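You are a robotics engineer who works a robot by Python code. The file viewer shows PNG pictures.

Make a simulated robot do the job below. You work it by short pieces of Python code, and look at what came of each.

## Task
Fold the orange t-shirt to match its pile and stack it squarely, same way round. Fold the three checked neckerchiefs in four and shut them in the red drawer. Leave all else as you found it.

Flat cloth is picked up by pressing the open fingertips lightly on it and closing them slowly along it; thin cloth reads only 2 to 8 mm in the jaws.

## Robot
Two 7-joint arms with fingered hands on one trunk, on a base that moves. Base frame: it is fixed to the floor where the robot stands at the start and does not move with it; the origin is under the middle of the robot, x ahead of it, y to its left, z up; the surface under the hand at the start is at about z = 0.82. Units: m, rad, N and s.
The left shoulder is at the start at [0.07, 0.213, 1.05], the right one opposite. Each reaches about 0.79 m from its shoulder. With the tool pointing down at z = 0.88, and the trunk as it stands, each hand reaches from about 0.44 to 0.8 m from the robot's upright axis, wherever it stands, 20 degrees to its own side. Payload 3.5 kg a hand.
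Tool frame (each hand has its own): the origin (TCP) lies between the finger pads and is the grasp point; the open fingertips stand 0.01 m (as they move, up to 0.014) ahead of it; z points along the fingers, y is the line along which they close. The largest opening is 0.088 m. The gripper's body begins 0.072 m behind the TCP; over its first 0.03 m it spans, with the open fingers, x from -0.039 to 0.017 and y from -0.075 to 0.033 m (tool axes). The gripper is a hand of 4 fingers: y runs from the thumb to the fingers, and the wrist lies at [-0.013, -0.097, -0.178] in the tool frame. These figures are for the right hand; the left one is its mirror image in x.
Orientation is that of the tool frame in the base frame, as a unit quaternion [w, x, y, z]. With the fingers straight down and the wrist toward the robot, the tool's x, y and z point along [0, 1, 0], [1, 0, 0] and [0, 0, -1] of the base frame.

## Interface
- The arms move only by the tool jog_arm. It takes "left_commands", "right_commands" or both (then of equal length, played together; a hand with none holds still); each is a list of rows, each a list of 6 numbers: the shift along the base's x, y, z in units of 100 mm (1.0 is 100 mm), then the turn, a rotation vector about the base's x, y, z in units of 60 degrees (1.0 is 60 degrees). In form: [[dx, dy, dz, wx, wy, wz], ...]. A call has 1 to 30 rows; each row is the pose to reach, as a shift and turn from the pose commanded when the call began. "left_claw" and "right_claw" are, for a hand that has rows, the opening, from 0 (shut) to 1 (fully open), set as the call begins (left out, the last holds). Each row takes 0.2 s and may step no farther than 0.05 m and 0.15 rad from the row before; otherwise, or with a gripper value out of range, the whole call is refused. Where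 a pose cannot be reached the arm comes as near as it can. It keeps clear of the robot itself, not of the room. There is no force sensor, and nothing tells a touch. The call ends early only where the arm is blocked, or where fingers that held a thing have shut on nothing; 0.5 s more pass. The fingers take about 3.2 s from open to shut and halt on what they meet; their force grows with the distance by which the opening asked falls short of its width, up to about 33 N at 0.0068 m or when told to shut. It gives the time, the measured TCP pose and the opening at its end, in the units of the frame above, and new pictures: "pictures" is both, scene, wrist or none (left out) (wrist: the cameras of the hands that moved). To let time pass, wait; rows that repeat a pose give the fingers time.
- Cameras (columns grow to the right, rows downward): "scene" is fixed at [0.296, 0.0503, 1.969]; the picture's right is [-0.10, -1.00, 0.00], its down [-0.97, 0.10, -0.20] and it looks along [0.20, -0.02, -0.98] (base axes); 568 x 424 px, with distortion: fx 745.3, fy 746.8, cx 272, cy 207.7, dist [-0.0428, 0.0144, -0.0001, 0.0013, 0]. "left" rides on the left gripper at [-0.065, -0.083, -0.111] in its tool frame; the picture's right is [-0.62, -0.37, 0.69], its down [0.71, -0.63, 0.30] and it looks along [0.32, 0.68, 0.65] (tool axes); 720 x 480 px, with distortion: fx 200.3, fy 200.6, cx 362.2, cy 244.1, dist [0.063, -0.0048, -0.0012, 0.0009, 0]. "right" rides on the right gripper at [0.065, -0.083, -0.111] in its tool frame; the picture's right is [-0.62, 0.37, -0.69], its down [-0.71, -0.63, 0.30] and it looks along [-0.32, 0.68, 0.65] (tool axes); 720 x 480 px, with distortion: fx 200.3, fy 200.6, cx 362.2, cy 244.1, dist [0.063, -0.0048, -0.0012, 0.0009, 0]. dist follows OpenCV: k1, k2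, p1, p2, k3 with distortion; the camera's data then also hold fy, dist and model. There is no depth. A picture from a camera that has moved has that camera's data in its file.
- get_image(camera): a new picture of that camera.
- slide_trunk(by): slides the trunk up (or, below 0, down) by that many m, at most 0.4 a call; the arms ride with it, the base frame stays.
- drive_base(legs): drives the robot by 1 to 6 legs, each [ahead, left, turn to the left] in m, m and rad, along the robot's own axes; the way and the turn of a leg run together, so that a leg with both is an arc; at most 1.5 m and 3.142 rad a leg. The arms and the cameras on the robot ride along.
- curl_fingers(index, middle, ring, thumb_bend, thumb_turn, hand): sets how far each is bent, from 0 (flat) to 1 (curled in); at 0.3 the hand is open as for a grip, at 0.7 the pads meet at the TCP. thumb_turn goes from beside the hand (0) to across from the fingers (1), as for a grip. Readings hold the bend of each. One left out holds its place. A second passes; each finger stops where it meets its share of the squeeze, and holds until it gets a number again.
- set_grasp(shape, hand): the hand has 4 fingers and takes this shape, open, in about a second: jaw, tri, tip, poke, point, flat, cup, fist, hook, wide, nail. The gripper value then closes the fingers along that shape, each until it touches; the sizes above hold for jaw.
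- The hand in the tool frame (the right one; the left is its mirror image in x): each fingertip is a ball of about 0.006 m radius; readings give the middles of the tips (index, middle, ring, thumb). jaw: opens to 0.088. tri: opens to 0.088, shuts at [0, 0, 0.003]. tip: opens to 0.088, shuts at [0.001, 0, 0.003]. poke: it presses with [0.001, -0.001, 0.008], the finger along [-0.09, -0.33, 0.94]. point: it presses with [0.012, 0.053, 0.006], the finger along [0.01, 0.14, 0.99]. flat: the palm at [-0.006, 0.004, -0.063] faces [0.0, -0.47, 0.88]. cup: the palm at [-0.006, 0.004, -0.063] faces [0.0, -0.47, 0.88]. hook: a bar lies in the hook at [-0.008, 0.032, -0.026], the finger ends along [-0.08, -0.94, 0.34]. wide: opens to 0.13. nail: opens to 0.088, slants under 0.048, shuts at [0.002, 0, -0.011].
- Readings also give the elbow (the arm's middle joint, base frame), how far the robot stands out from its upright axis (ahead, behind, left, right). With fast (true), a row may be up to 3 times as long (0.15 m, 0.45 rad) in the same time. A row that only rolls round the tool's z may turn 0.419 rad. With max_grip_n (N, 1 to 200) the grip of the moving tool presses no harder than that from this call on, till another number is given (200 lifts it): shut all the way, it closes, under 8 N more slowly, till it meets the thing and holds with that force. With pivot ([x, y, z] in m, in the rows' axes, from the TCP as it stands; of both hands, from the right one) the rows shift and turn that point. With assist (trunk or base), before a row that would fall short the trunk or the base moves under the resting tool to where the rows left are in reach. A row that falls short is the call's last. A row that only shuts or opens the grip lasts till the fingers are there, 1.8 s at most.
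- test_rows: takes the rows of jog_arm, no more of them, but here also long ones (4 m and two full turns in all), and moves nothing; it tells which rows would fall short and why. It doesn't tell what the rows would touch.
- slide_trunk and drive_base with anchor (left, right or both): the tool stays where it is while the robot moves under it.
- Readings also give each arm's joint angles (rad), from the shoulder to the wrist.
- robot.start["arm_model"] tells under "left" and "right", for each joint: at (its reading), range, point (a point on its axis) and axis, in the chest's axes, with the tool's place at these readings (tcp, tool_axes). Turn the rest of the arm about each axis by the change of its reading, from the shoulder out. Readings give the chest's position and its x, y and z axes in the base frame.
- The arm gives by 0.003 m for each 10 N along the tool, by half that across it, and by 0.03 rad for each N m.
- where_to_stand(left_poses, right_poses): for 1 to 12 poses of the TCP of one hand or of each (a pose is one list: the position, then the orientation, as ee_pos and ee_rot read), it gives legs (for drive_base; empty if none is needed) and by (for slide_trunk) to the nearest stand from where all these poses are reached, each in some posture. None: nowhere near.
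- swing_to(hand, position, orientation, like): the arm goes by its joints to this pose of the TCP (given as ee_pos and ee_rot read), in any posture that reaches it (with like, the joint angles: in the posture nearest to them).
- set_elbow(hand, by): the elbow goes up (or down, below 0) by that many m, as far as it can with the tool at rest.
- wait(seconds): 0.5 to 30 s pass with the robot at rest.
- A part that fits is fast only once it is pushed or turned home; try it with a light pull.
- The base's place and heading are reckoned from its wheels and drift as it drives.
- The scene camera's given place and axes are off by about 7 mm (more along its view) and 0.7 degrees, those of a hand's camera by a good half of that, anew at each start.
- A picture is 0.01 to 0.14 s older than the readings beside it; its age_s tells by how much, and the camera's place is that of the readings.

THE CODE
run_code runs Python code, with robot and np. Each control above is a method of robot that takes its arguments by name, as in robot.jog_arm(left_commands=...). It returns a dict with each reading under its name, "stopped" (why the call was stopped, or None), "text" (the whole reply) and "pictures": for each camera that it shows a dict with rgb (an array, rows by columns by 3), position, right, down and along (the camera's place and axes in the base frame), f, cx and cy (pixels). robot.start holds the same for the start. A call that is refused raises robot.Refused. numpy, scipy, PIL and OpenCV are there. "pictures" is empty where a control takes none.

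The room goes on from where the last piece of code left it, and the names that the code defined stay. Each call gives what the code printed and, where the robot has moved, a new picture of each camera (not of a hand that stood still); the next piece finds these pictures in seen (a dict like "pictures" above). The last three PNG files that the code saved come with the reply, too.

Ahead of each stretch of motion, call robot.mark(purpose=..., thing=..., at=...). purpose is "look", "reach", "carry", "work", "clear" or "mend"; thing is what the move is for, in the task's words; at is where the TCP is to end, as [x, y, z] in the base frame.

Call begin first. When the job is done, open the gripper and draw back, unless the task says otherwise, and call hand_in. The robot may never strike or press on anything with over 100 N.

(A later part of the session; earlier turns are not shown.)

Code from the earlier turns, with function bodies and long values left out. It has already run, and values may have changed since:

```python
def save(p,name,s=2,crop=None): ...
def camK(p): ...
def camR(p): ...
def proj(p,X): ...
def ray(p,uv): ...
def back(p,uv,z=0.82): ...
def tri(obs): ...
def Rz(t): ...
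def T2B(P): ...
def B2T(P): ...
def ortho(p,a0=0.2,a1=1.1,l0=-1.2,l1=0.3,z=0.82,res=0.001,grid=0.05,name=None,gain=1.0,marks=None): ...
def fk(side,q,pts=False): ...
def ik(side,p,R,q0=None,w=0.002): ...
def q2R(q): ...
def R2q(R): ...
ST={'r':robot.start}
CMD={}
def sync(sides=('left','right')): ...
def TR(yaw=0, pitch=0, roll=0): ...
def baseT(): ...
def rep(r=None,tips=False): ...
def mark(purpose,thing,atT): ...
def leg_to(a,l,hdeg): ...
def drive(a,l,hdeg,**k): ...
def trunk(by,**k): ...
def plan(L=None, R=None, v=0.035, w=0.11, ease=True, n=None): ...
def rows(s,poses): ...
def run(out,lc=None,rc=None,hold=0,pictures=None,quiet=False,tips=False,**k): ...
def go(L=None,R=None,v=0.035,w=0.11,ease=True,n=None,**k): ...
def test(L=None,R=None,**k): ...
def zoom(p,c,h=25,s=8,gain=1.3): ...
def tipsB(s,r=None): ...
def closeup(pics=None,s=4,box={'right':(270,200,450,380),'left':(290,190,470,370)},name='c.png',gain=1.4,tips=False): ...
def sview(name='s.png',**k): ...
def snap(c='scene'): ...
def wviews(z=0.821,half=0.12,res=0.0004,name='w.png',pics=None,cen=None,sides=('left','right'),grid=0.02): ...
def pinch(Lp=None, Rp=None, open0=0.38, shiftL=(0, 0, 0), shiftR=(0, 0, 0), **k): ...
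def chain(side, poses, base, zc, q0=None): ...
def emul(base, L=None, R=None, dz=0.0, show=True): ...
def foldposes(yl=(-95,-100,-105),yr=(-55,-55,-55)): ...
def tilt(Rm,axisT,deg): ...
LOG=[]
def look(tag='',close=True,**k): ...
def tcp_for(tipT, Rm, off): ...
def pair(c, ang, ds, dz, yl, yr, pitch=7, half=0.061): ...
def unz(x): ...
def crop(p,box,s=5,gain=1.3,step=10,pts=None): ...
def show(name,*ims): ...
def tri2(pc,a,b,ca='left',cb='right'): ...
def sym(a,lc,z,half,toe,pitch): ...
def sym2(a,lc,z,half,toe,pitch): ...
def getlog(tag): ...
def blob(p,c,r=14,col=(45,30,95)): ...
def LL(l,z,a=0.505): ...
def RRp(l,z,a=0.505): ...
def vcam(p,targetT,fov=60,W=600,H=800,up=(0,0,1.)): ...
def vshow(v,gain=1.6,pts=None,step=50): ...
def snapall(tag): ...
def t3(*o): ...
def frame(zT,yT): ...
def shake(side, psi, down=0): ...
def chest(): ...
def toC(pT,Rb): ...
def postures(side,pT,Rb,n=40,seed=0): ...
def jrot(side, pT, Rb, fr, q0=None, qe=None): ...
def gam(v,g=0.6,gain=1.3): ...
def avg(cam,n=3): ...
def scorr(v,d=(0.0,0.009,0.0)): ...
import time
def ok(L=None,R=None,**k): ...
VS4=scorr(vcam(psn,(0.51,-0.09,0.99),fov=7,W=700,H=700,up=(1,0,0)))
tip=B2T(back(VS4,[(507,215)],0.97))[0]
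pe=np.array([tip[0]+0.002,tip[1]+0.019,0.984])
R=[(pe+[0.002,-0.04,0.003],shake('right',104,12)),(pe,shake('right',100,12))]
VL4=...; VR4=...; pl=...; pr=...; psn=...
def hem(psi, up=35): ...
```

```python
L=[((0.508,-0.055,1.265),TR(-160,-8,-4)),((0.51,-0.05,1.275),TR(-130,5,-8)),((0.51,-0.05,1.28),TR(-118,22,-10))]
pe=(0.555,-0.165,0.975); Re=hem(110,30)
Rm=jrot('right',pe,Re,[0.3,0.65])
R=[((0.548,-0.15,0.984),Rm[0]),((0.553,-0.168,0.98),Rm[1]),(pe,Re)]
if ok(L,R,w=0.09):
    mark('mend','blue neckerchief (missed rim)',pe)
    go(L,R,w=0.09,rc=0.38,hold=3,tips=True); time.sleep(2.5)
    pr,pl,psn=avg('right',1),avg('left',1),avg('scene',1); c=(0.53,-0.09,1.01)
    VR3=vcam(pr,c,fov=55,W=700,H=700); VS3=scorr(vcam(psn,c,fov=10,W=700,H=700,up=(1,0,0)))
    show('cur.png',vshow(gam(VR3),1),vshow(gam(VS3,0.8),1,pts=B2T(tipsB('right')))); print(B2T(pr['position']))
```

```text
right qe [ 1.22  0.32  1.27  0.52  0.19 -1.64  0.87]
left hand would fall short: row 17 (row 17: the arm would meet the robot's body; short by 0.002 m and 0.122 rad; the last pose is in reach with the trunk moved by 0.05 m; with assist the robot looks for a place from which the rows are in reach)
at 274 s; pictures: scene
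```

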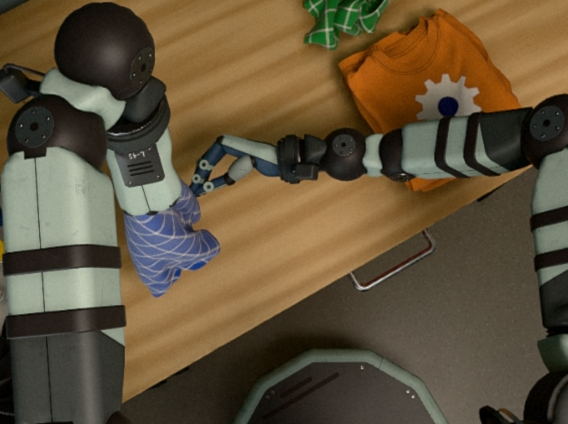

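```python
L=[((0.50,-0.06,1.26),TR(-160,-8,-4)),((0.495,-0.065,1.265),TR(-128,5,-8)),((0.49,-0.07,1.27),TR(-108,27,-10))]
pe=(0.535,-0.185,0.965); Re=hem(108,30)
Rm=jrot('right',pe,Re,[0.3,0.65])
R=[((0.545,-0.16,0.98),Rm[0]),((0.54,-0.185,0.972),Rm[1]),(pe,Re)]
if ok(L,R,w=0.09):
    mark('mend','blue neckerchief (missed rim)',pe)
    go(L,R,w=0.09,rc=0.38,hold=3,tips=True); time.sleep(2.5)
    pr,pl,psn=avg('right',1),avg('left',1),avg('scene',1); c=(0.51,-0.11,1.0)
    VR3=vcam(pr,c,fov=55,W=700,H=700); VS3=scorr(vcam(psn,c,fov=10,W=700,H=700,up=(1,0,0)))
    show('cur.png',vshow(gam(VR3),1),vshow(gam(VS3,0.8),1,pts=B2T(tipsB('right')))); print(B2T(pr['position']))
```

```text
right qe [ 1.21  0.5   1.28  0.79  0.12 -1.51  0.9 ]
t=280.5 stopped=None base [ 0.0124 -0.101  -0.1542] chest z 1.2219
  left [ 0.4904 -0.0687  1.2701] err [0.0004 0.0013 0.0001] rerr [-0.001 -0.002 -0.001] w 0.0 q [2.077, 0.436, 1.381, 1.117, 0.726, -1.449, -1.838]
     bend [0.65, 0.73, 0.72, 0.32, 1.0] tipsT [[0.4862, -0.075, 1.2699], [0.4987, -0.0706, 1.267], [0.5112, -0.077, 1.2649], [0.4854, -0.068, 1.2681]]
  right [ 0.535  -0.1831  0.9647] err [ 0.      0.0019 -0.0003] rerr [-0.002 -0.003 -0.003] w 0.0313 q [1.206, 0.52, 1.25, 0.831, -0.073, -1.482, 1.061]
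     bend [0.54, 0.55, 0.55, 0.57, 1.0] tipsT [[0.5346, -0.1674, 0.9473], [0.521, -0.1725, 0.9477], [0.5098, -0.1791, 0.9444], [0.5377, -0.1915, 0.9861]]
[ 0.6392 -0.2945  0.983 ]
at 283 s; pictures: scene, right, left, cur.png
```

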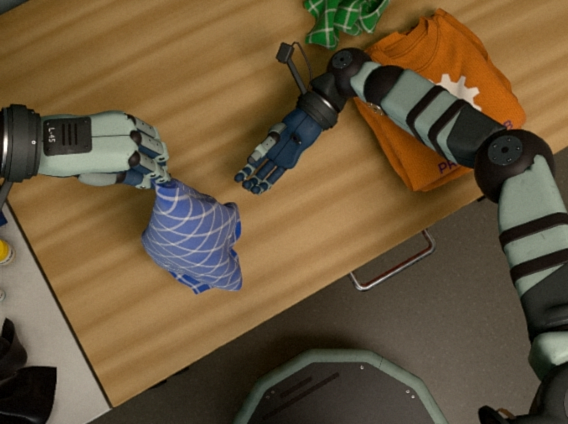

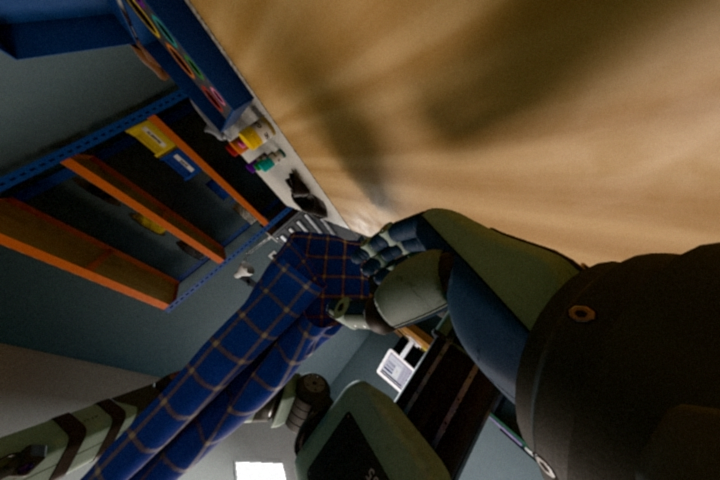

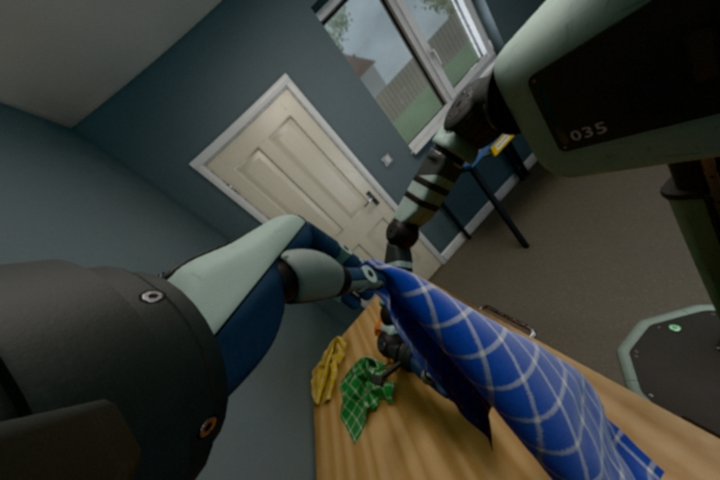

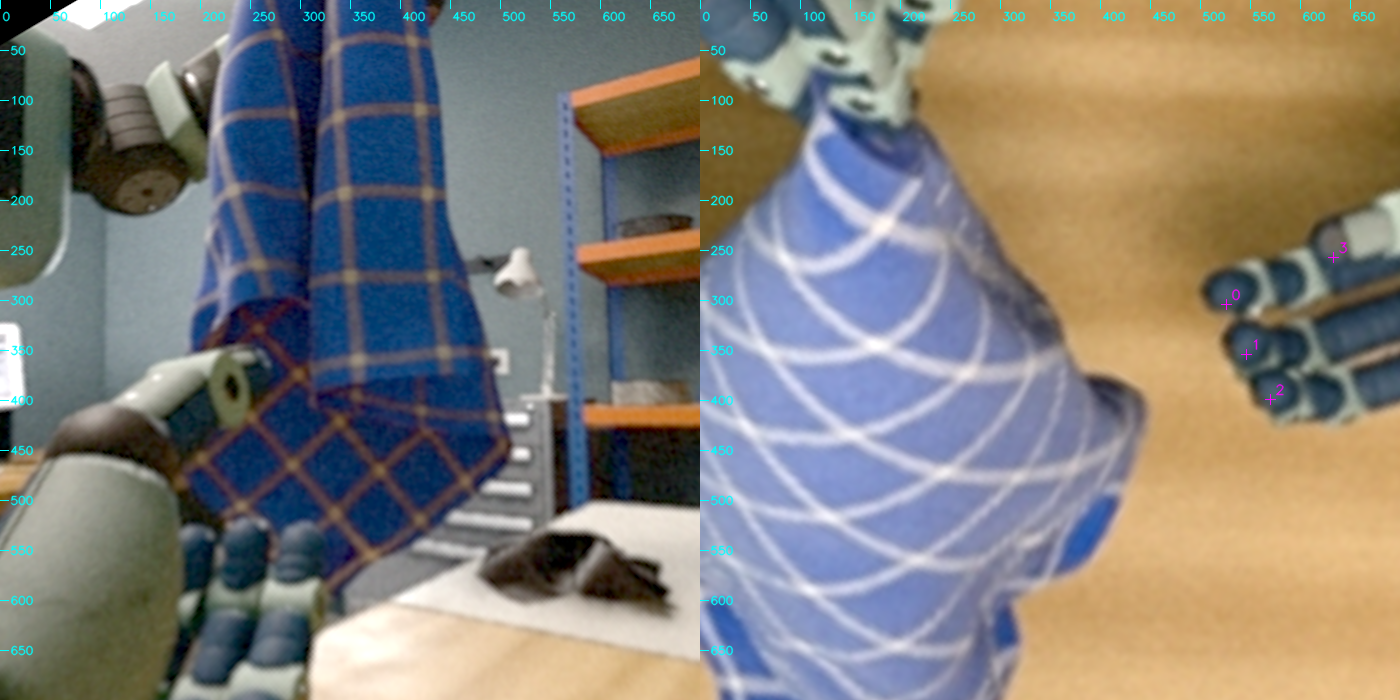

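```python
pr,pl,psn=avg('right',2),avg('left',2),avg('scene',2)
c=(0.51,-0.10,1.0)
VR4=vcam(pr,c,fov=32,W=700,H=700); VL4=vcam(pl,c,fov=24,W=700,H=700)
show('cur.png',vshow(gam(VR4),1),vshow(gam(VL4,0.5,1.7),1))
A=t3((VR3,(467,372)),(pl,(492,448)))
print(B2T(pl['position']))
```

```text
[ 0.5414 -0.0916  0.9926] [0.0024 0.0024] dist to hands [0.283 0.096]
[0.488  0.0684 1.339 ]
at 283 s; pictures: cur.png
```

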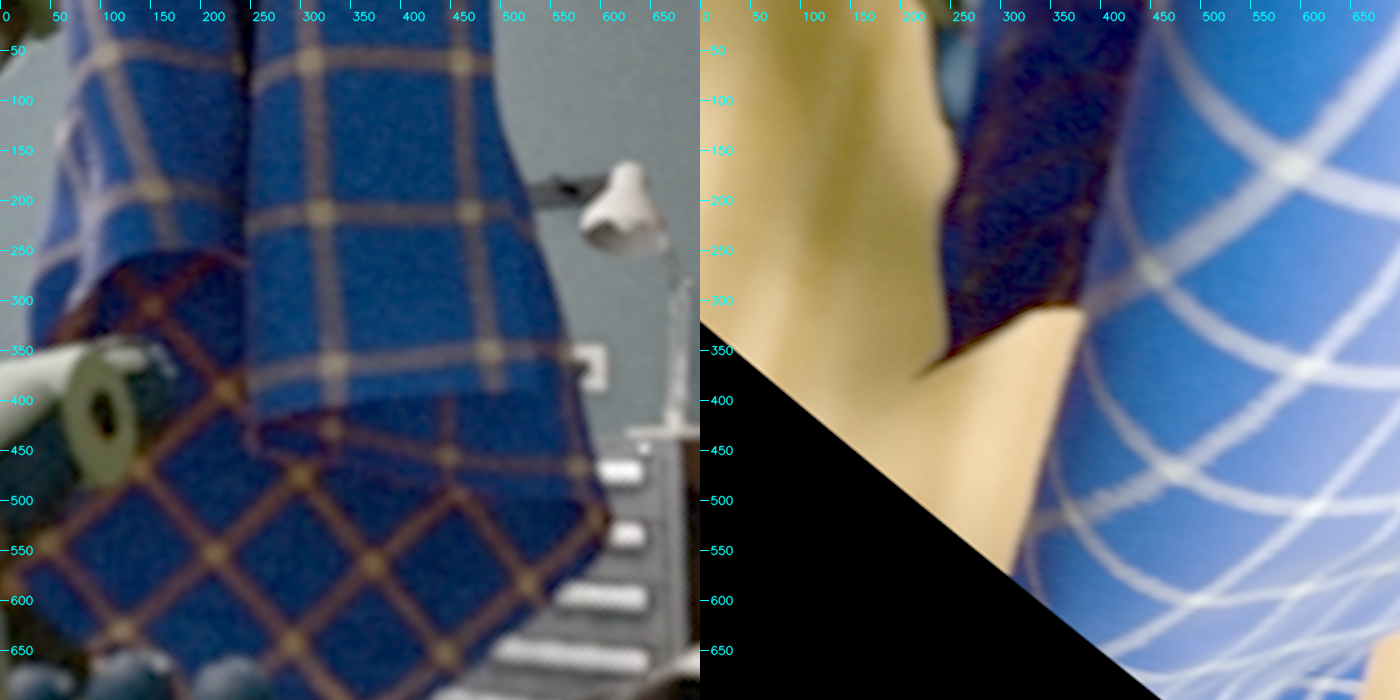

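```python
A=t3((VR4,(540,387)),(VL4,(216,379)))
B=t3((VR4,(335,408)),(VL4,(335,308)))
C=t3((VR4,(470,212)),(VL4,(268,202)))
d=(B-A); d[2]=0; d/=np.linalg.norm(d); print(d,np.degrees(np.arctan2(d[1],d[0])))
```

```text
[ 0.5427 -0.091   0.9926] [0.0025 0.0025] dist to hands [0.283 0.096]
[ 0.5164 -0.1159  0.9886] [0.0008 0.0008] dist to hands [0.287 0.074]
[ 0.5379 -0.1191  1.0221] [0.0075 0.0075] dist to hands [0.257 0.086]
[-0.727  -0.6867  0.    ] -136.6329771973908
at 283 s; pictures: none, as the robot has not moved
```

```python
G=A+0.017*d+[0,0,0.017]; Rg=hem(117,40); h=np.array([np.cos(np.radians(117)),np.sin(np.radians(117)),0])
Gc=G+[0,-0.0015,0]
R=[(Gc-0.03*h+[0,0,-0.028],hem(114,37)),(Gc-0.006*h+[0,0,-0.018],Rg),(Gc,Rg)]
print(chain('right',R,baseT(),1.222)[2].round(2))
if ok(None,R):
    mark('reach','blue neckerchief corner',G)
    go(None,R,v=0.015,hold=1,tips=True)
    pr=avg('right',1); VR4=vcam(pr,G,fov=50,W=700,H=700); im1=vshow(gam(VR4),1)
    pl=avg('left',1); VL4=vcam(pl,G,fov=24,W=700,H=700)
    show('cur.png',im1,vshow(gam(VL4,0.5,1.7),1))
```

```text
[[ 1.12  0.11  1.37  0.2   0.   -1.83  1.07]
 [ 1.12  0.06  1.4   0.2   0.   -1.86  1.08]
 [ 1.16  0.16  1.4   0.42  0.02 -1.76  1.09]]
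t=285.8 stopped=None base [ 0.0124 -0.101  -0.1542] chest z 1.2219
  left [ 0.4902 -0.068   1.2706] err [0.0002 0.002  0.0006] rerr [-0.002 -0.001 -0.001] w 0.0 q [2.077, 0.438, 1.382, 1.119, 0.726, -1.449, -1.836]
     bend [0.65, 0.73, 0.72, 0.32, 1.0] tipsT [[0.486, -0.0743, 1.2704], [0.4984, -0.0699, 1.2675], [0.5109, -0.0763, 1.2654], [0.4852, -0.0674, 1.2686]]
  right [ 0.5299 -0.1021  1.01  ] err [-0.0004  0.0021  0.0004] rerr [-0.    -0.004 -0.001] w 0.0313 q [1.18, 0.284, 1.396, 0.672, 0.014, -1.632, 1.084]
     bend [0.54, 0.55, 0.55, 0.56, 1.0] tipsT [[0.5257, -0.0842, 0.9955], [0.5131, -0.0914, 0.9957], [0.5028, -0.0992, 0.992], [0.5355, -0.1132, 1.0296]]
at 286 s; pictures: scene, right, cur.png
```

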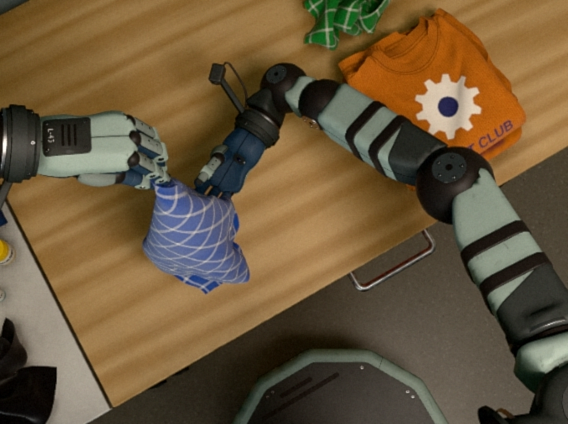

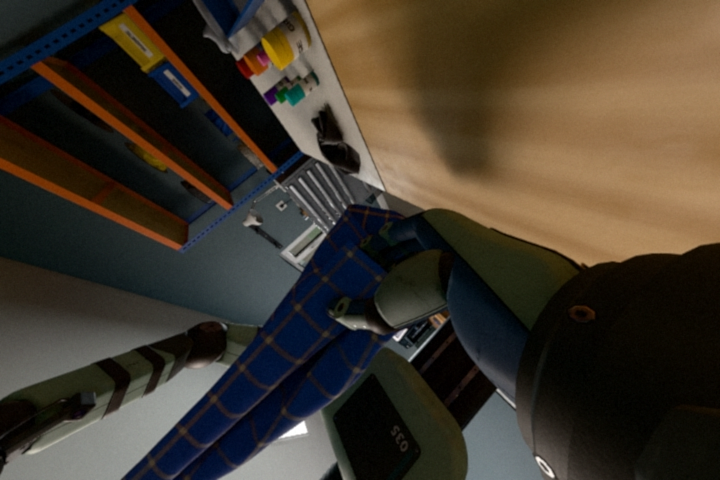

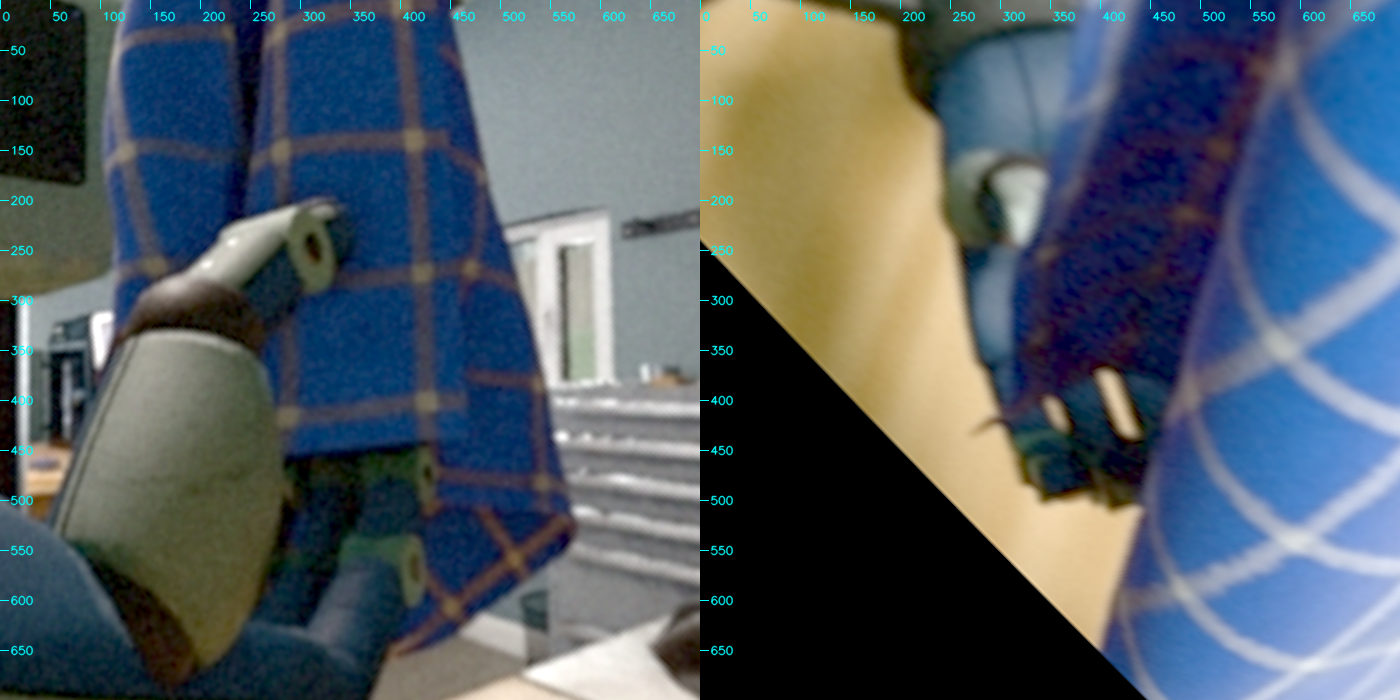

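```python
pinch(None,True,0.38,shiftR=(0.004,0.003,0.001),max_grip_n=12,hold=1,tips=True)
pr=avg('right',1); VR4=vcam(pr,G,fov=50,W=700,H=700); pl=avg('left',1); VL4=vcam(pl,G,fov=24,W=700,H=700)
show('cur.png',vshow(gam(VR4),1),vshow(gam(VL4,0.5,1.7),1))
```

```text
t=289.5 stopped=None base [ 0.0124 -0.101  -0.1542] chest z 1.2218
  left [ 0.4903 -0.0679  1.2706] err [0.0003 0.0021 0.0006] rerr [-0.002 -0.001 -0.001] w 0.0 q [2.077, 0.438, 1.382, 1.119, 0.726, -1.449, -1.836]
     bend [0.65, 0.73, 0.72, 0.32, 1.0] tipsT [[0.4861, -0.0742, 1.2704], [0.4985, -0.0697, 1.2675], [0.511, -0.0762, 1.2654], [0.4853, -0.0672, 1.2686]]
  right [ 0.5336 -0.0988  1.0109] err [-0.0008  0.0024  0.0003] rerr [-0.    -0.004 -0.001] w 0.0 q [1.18, 0.257, 1.4, 0.627, 0.017, -1.651, 1.087]
     bend [0.71, 0.7, 0.72, 0.7, 1.0] tipsT [[0.5402, -0.0949, 1.0136], [0.5243, -0.0979, 1.0128], [0.5134, -0.1097, 1.0117], [0.5342, -0.101, 1.0183]]
at 290 s; pictures: scene, right, cur.png
```

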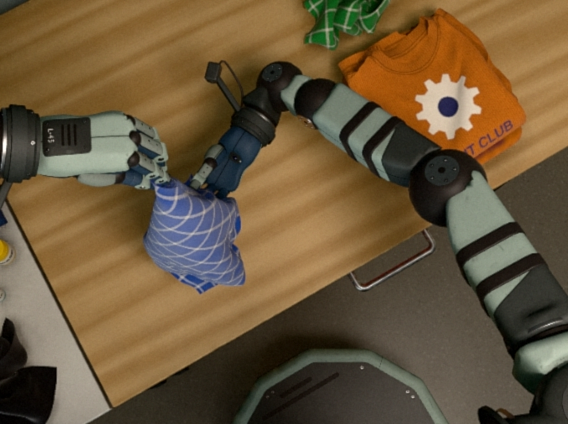

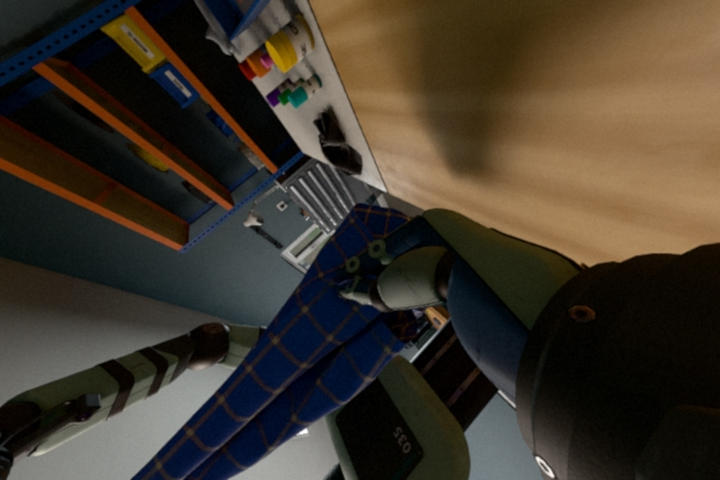

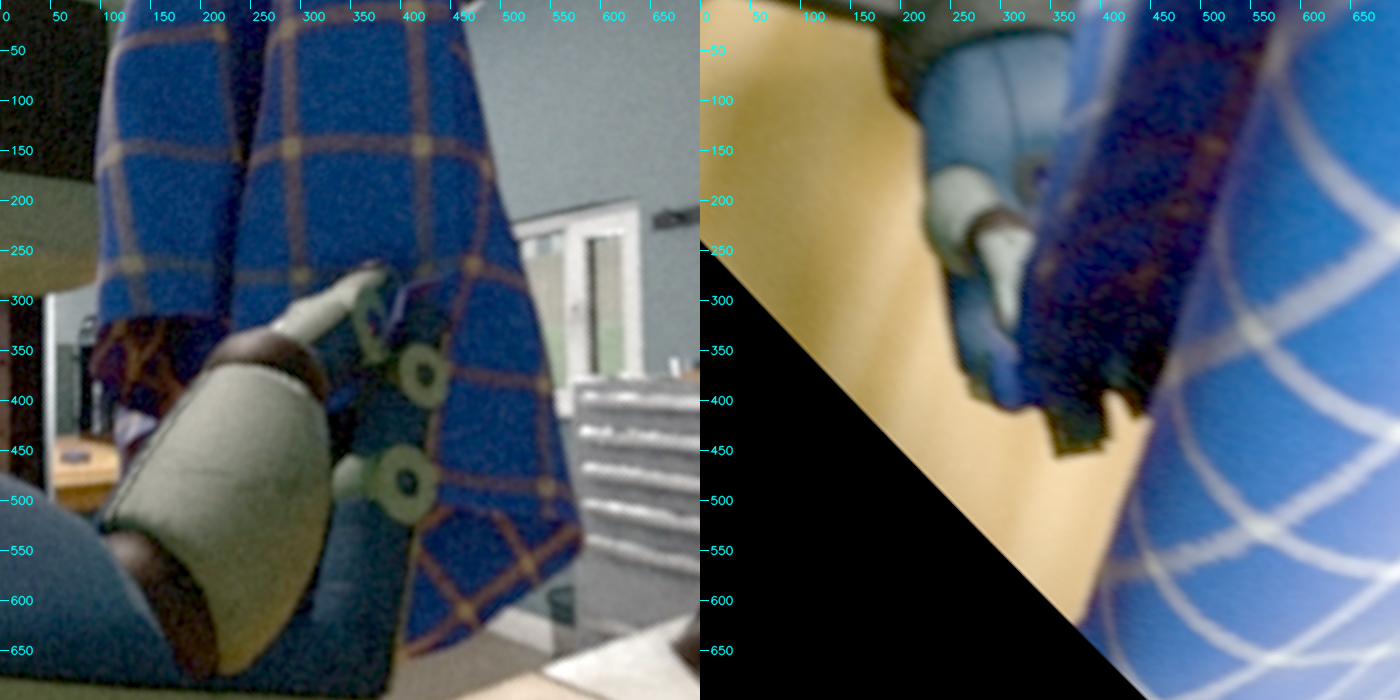

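```python
pl0=B2T(CMD['left'][0]); pr0=B2T(CMD['right'][0]); ple=np.array([0.60,0.05,1.165]); pre=np.array([0.60,-0.21,1.165])
Re=shake('right',70,25); Rm=jrot('right',pre,Re,[0.33,0.66]); Rl=TR(-80,25,-5)
def arcpts(f):
    c=(pl0+pr0)/2*(1-f)+(ple+pre)/2*f; d0=pl0-pr0; d1=ple-pre; d=d0*(1-f)+d1*f; d*=0.255/np.linalg.norm(d); return c+d/2,c-d/2
a1,a2=arcpts(0.33),arcpts(0.66)
L=[(a1[0],TR(-98,26,-8)),(a2[0],TR(-89,25,-6)),(ple,Rl)]; R=[(a1[1],Rm[0]),(a2[1],Rm[1]),(pre,Re)]
P=plan(L,R,v=0.028,w=0.10); print(np.round([np.linalg.norm(a[0]-b[0]) for a,b in zip(P['left'],P['right'])],3))
if ok(L,R):
    mark('work','blue neckerchief',pre)
    run(P,hold=2,tips=False); time.sleep(1.5)
    pr,pl,psn=avg('right',1),avg('left',1),avg('scene',1); c=(0.60,-0.08,1.03)
    show('cur.png',vshow(gam(vcam(pl,c,fov=85,W=700,H=700)),1),vshow(gam(vcam(pr,c,fov=85,W=700,H=700)),1))
```

```text
right qe [2.01 1.   1.13 2.01 0.29 0.34 0.07]
[0.265 0.265 0.264 0.263 0.261 0.259 0.257 0.256 0.255 0.254 0.254 0.253 0.253 0.254 0.255 0.255 0.255 0.255 0.255 0.256 0.257 0.258 0.259 0.26  0.26  0.26 ]
t=296.7 stopped=None base [ 0.0124 -0.101  -0.1542] chest z 1.2217
  left [0.6    0.0515 1.1652] err [-0.      0.0015  0.0002] rerr [-0.001  0.002 -0.002] w 0.0 q [1.913, 0.691, 1.316, 1.086, 0.693, -1.094, -1.918]
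  right [ 0.5996 -0.2083  1.1653] err [-0.0004  0.0017  0.0003] rerr [-0.001  0.002  0.005] w 0.0 q [2.224, 0.923, 0.841, 2.023, 0.148, 0.333, 0.147]
at 297 s; pictures: scene, right, left, cur.png
```

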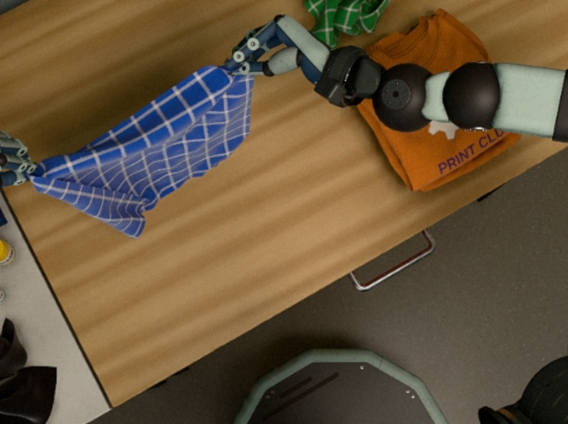

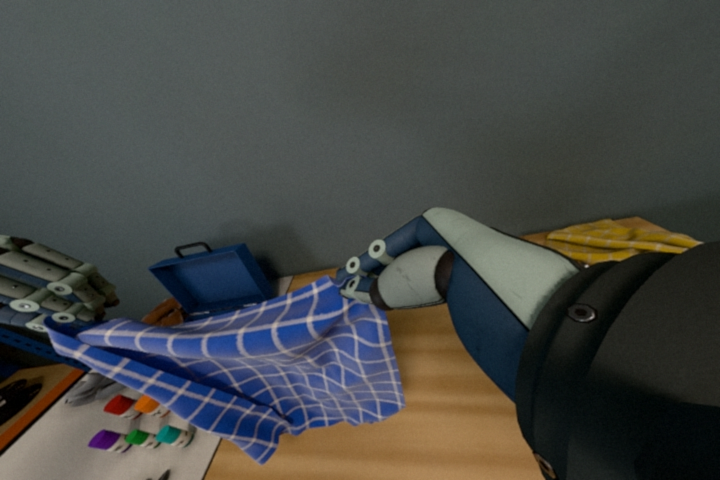

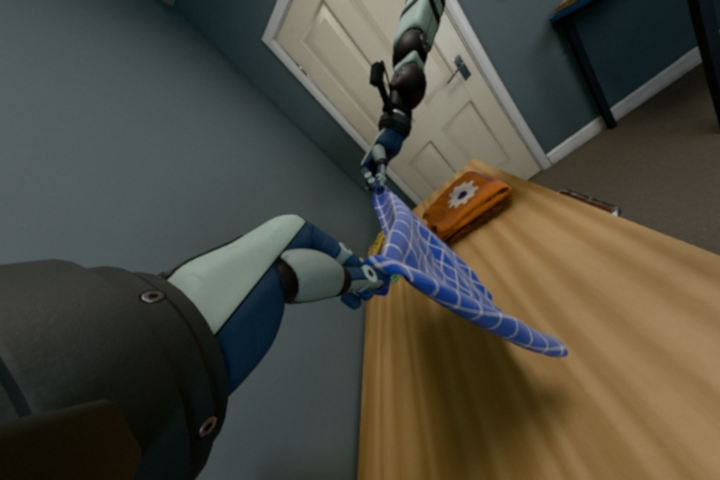

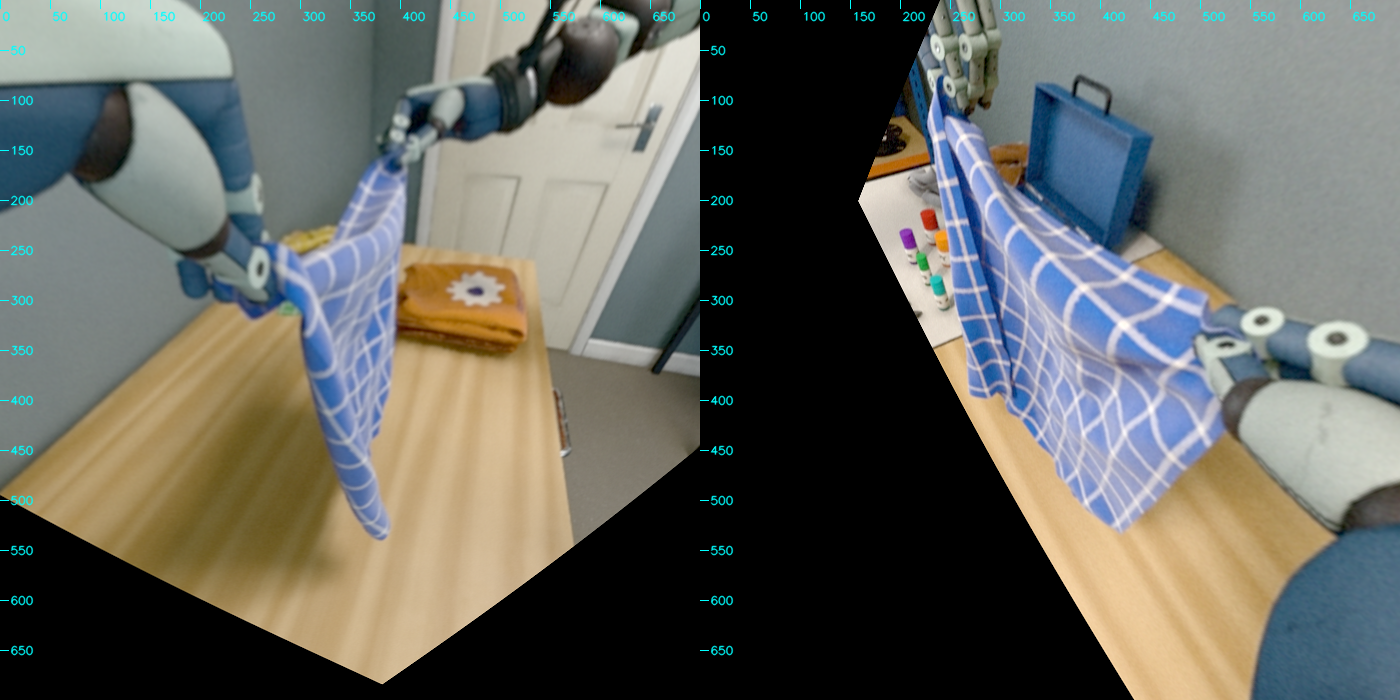

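```python
for Rl,a in [(TR(-150,8,20),0.56),(TR(-150,0,20),0.54),(TR(-140,5,25),0.54)]:
    L=[((a,0.055,1.16),Rl)]; R=[((a,-0.21,1.16),shake('right',70,28))]
    print(chain('left',L,baseT(),1.222)[2].round(2))
    if ok(L,R):
        mark('work','blue neckerchief',L[0][0])
        go(L,R,w=0.10,hold=2); time.sleep(1.5)
        pr,pl,psn=avg('right',1),avg('left',1),avg('scene',1); c=(a,-0.08,1.03)
        show('cur.png',vshow(gam(vcam(pl,c,fov=85,W=700,H=700)),1),vshow(gam(vcam(pr,c,fov=85,W=700,H=700)),1)); break
```

```text
[[ 2.02  0.34  0.7   0.75 -0.03 -1.86 -2.43]]
t=300.4 stopped=None base [ 0.0124 -0.101  -0.1542] chest z 1.2221
  left [0.5601 0.0567 1.1598] err [ 0.0001  0.0017 -0.0002] rerr [ 0.002  0.003 -0.008] w 0.0 q [2.091, 0.351, 0.663, 0.869, 0.094, -1.81, -2.553]
  right [ 0.5601 -0.2082  1.16  ] err [0.0001 0.0018 0.    ] rerr [-0.002  0.002  0.003] w 0.0 q [2.311, 0.981, 0.817, 2.183, 0.25, 0.405, 0.173]
at 301 s; pictures: scene, right, left, cur.png
```

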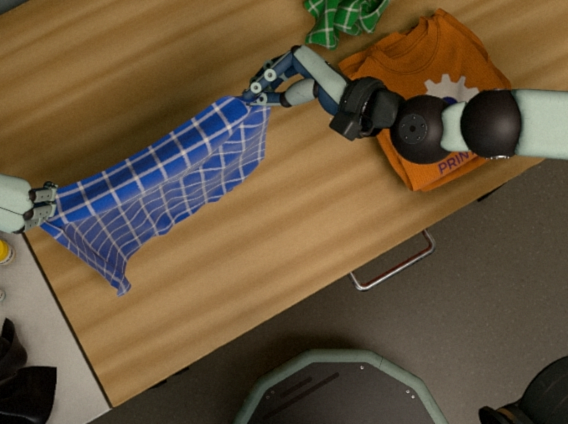

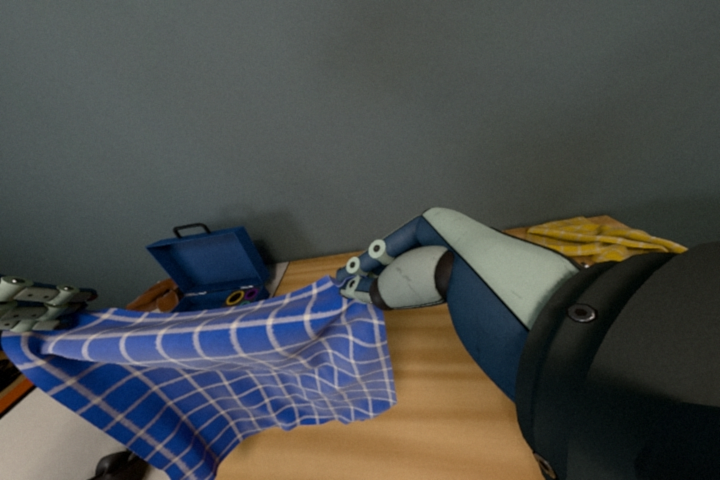

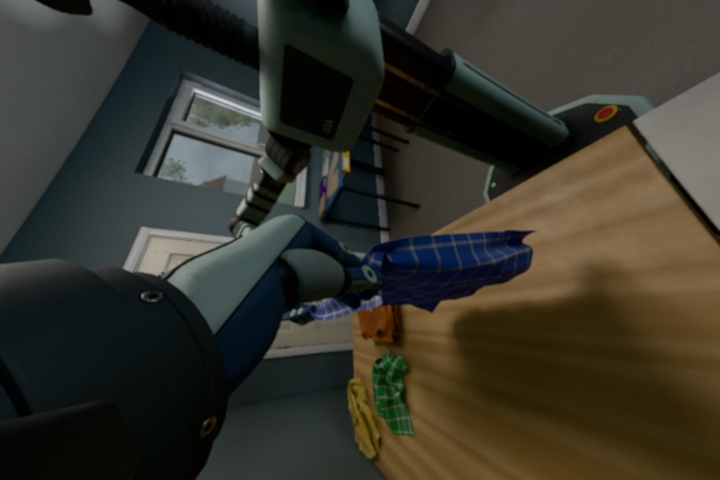

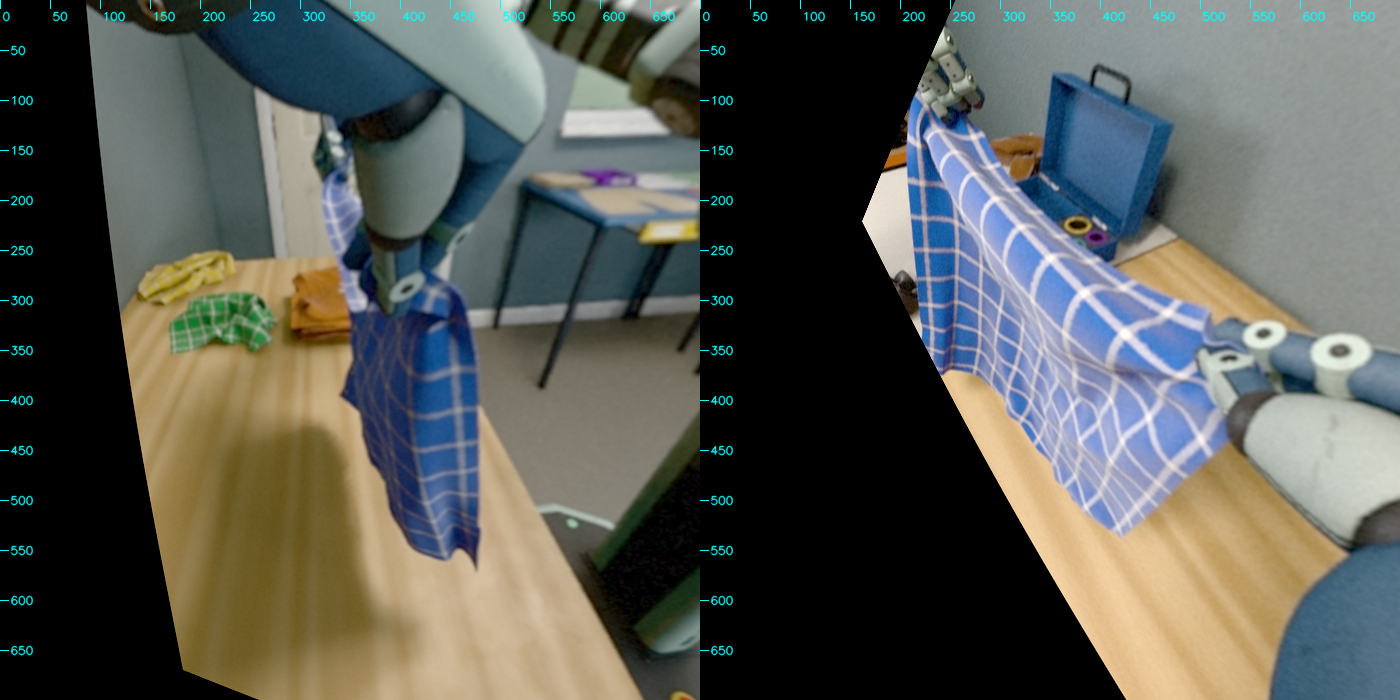

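```python
lL,lR=0.057,-0.211
W=[(0.585,1.125),(0.565,1.092),(0.50,1.06),(0.44,1.005),(0.395,0.958)]
RL=[TR(-150,5,20),TR(-152,4,18),TR(-155,4,14),TR(-152,6,10),TR(-145,8,8)]
RR=[shake('right',73,28),shake('right',76,28),shake('right',83,28),shake('right',92,30),shake('right',100,32)]
L=[((a,lL,z),Rm) for (a,z),Rm in zip(W,RL)]; R=[((a,lR,z),Rm) for (a,z),Rm in zip(W,RR)]
print(chain('left',L,baseT(),1.222)[2].round(2)); print(chain('right',R,baseT(),1.222)[2].round(2))
if ok(L,R):
    mark('work','blue neckerchief',(0.395,lR,0.958))
    go(L,R,v=0.02,hold=2); time.sleep(1)
    pr,pl,psn=avg('right',1),avg('left',1),avg('scene',2); c=(0.48,-0.08,0.86)
    LOG.append(('blue half laid',dict(right=pr,left=pl,scene=psn),ST['r']))
    show('cur.png',vshow(gam(vcam(pl,c,fov=85,W=700,H=700)),1),vshow(gam(vcam(pr,c,fov=85,W=700,H=700)),1))
    ortho(scorr(psn),0.32,0.68,0.16,-0.32,z=0.822,res=0.0005,name='o.png') if False else sview(p=psn)
```

```text
[[ 1.9   0.24  0.64  0.56  0.04 -1.88 -2.58]
 [ 1.98  0.29  0.56  0.82  0.01 -1.73 -2.61]
 [ 2.16  0.35  0.42  1.29  0.01 -1.49 -2.66]
 [ 2.18  0.38  0.36  1.58  0.03 -1.27 -2.66]
 [ 2.14  0.46  0.33  1.76  0.04 -1.06 -2.61]]
[[ 2.14  0.91  0.8   2.    0.07  0.31  0.04]
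 [ 2.06  0.95  0.76  2.03 -0.04  0.31 -0.09]
 [ 2.02  1.09  0.69  2.19 -0.13  0.25 -0.31]
 [ 1.9   1.16  0.6   2.23 -0.24  0.13 -0.58]
 [ 1.78  1.16  0.53  2.21 -0.3   0.02 -0.78]]
t=305.7 stopped=None base [ 0.0124 -0.101  -0.1542] chest z 1.2215
  left [0.3947 0.0582 0.9585] err [-0.0003  0.0012  0.0005] rerr [-0.004 -0.001 -0.005] w 0.0 q [2.18, 0.428, 0.265, 1.81, -0.068, -1.028, -2.573]
  right [ 0.3942 -0.209   0.958 ] err [-0.0008  0.002   0.    ] rerr [ 0.002 -0.005 -0.001] w 0.0 q [1.792, 1.199, 0.508, 2.257, -0.305, 0.026, -0.826]
at 309 s; pictures: scene, right, left, cur.png, s.png
```

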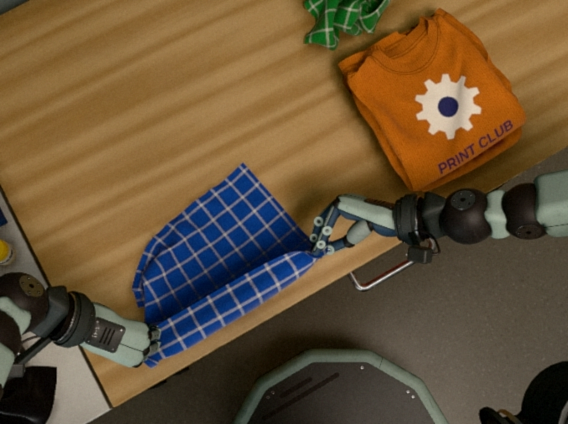

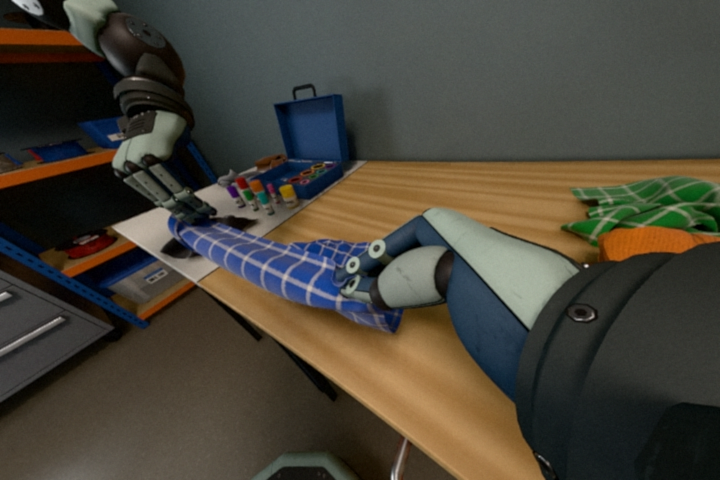

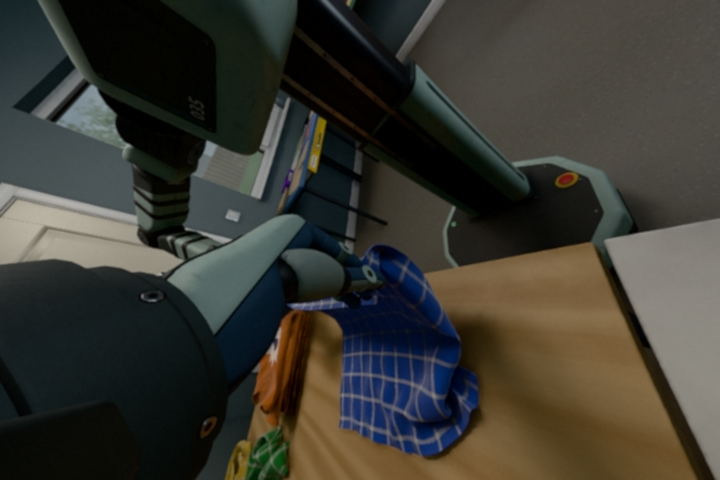

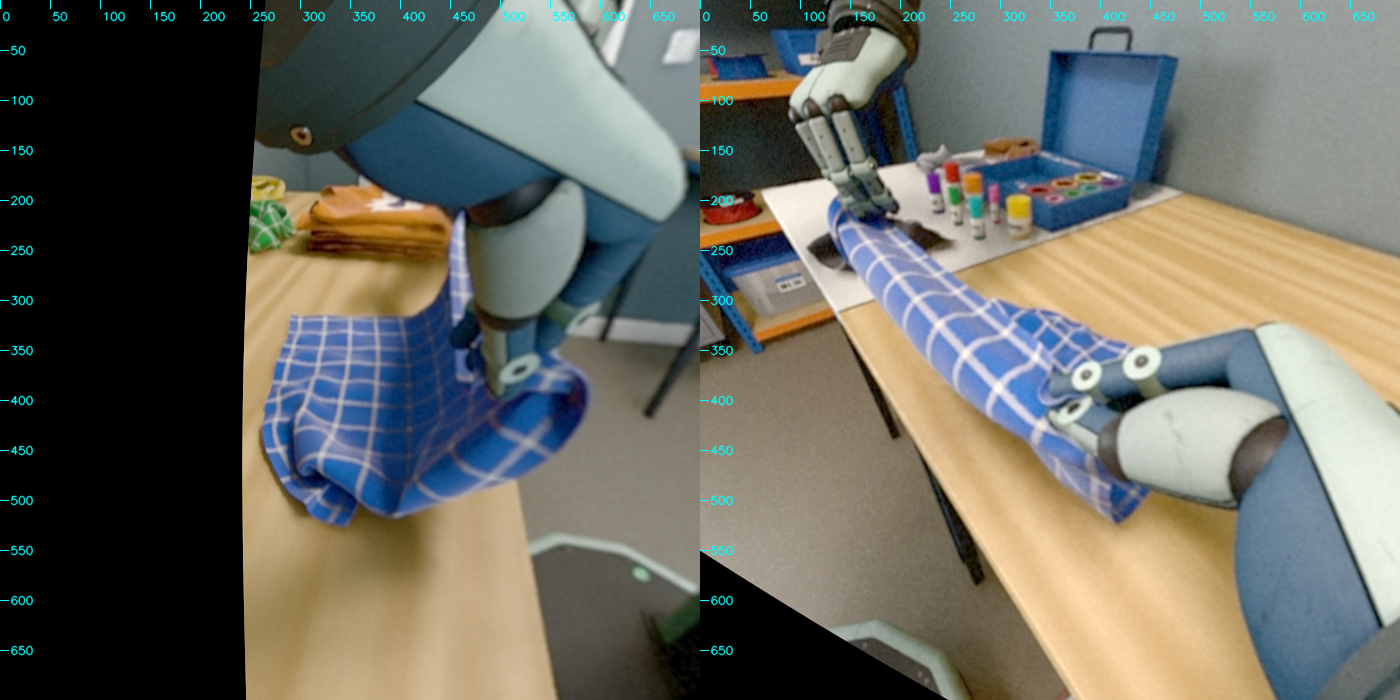

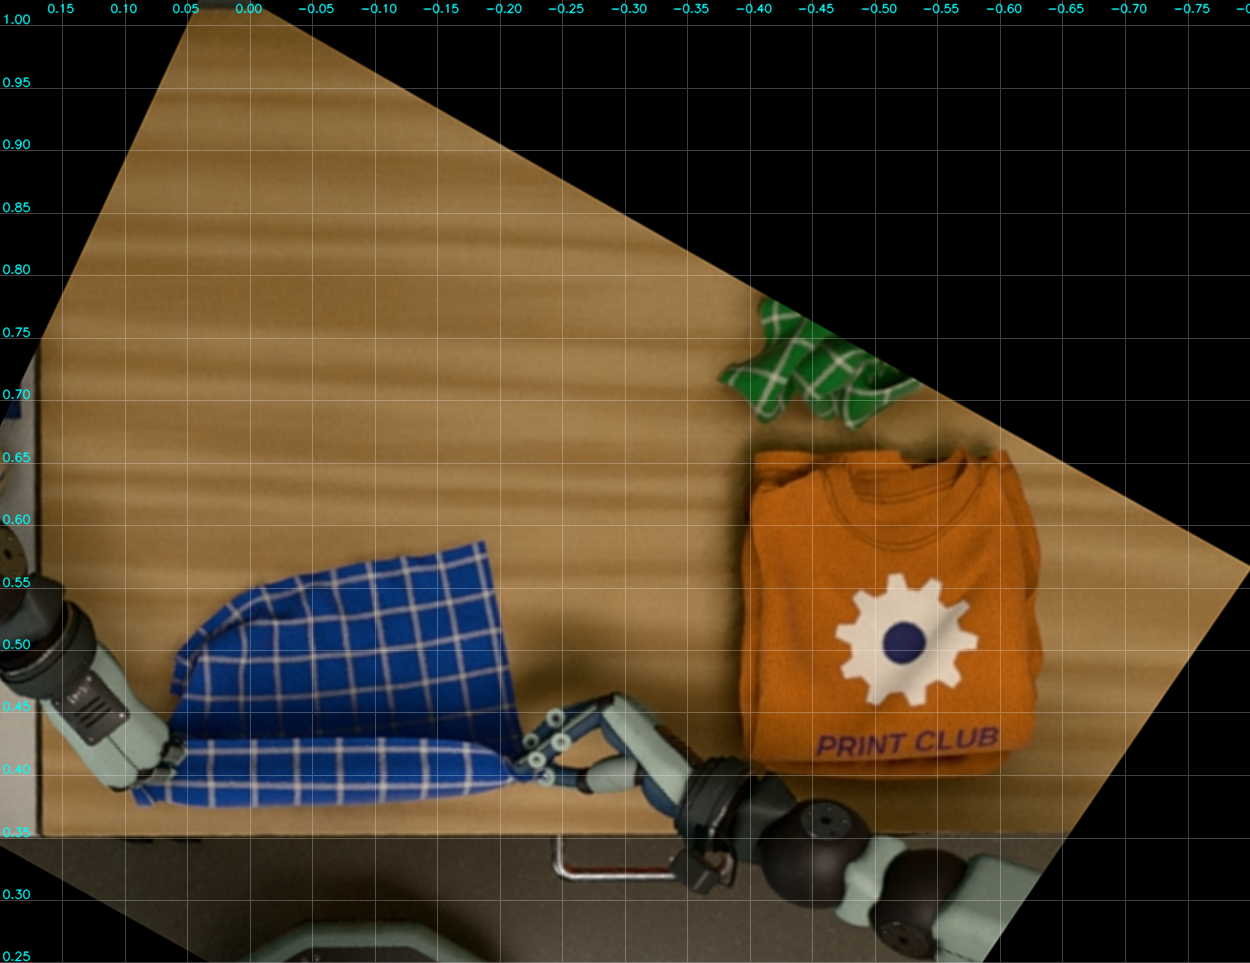

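```python
for yaw,pit,rol,a in [(-182,-8,18,0.55),(-180,-10,20,0.54),(-172,-8,20,0.54)]:
    L=[((0.45,lL,1.05),TR(-155,3,12)),((0.51,lL,1.125),TR((yaw-160)/2,pit/2,15)),((a,lL,1.135),TR(yaw,pit,rol))]
    R=[((0.45,lR,1.05),shake('right',92,30)),((0.51,lR,1.125),shake('right',83,28)),((a,lR,1.135),shake('right',80,28))]
    print(chain('left',L,baseT(),1.222)[2].round(2))
    if ok(L,R):
        mark('mend','blue neckerchief (corner laid short)',(a,lR,1.135))
        go(L,R,v=0.028,quiet=True); drive(0.135,-0.125,0); time.sleep(1.5); rep()
        pr,pl,psn=avg('right',1),avg('left',1),avg('scene',1); c=(a+0.12,-0.10,1.0)
        show('cur.png',vshow(gam(vcam(pl,c,fov=85,W=700,H=700)),1),vshow(gam(vcam(pr,c,fov=85,W=700,H=700)),1)); break
```

```text
[[ 2.3   0.36  0.31  1.58 -0.09 -1.33 -2.6 ]
 [ 2.29  0.23  0.32  1.22 -0.18 -1.64 -2.74]
 [ 2.16  0.17  0.33  0.92 -0.26 -1.8  -2.88]]
t=318.1 stopped=None base [ 0.1406 -0.1215  0.2468] chest z 1.2222
  left [0.6746 0.0355 1.1352] err [0. 0. 0.] rerr [0. 0. 0.] w 0.0 q [2.196, 0.197, 0.335, 0.99, -0.431, -1.775, -2.716]
  right [ 0.6746 -0.2316  1.1348] err [0. 0. 0.] rerr [0. 0. 0.] w 0.0 q [2.238, 1.038, 0.764, 2.129, 0.091, 0.213, -0.045]
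t=318.1 stopped=None base [ 0.1406 -0.1215  0.2468] chest z 1.2222
  left [0.6746 0.0355 1.1352] err [0. 0. 0.] rerr [0. 0. 0.] w 0.0 q [2.196, 0.197, 0.335, 0.99, -0.431, -1.775, -2.716]
  right [ 0.6746 -0.2316  1.1348] err [0. 0. 0.] rerr [0. 0. 0.] w 0.0 q [2.238, 1.038, 0.764, 2.129, 0.091, 0.213, -0.045]
at 321 s; pictures: scene, right, left, cur.png
```

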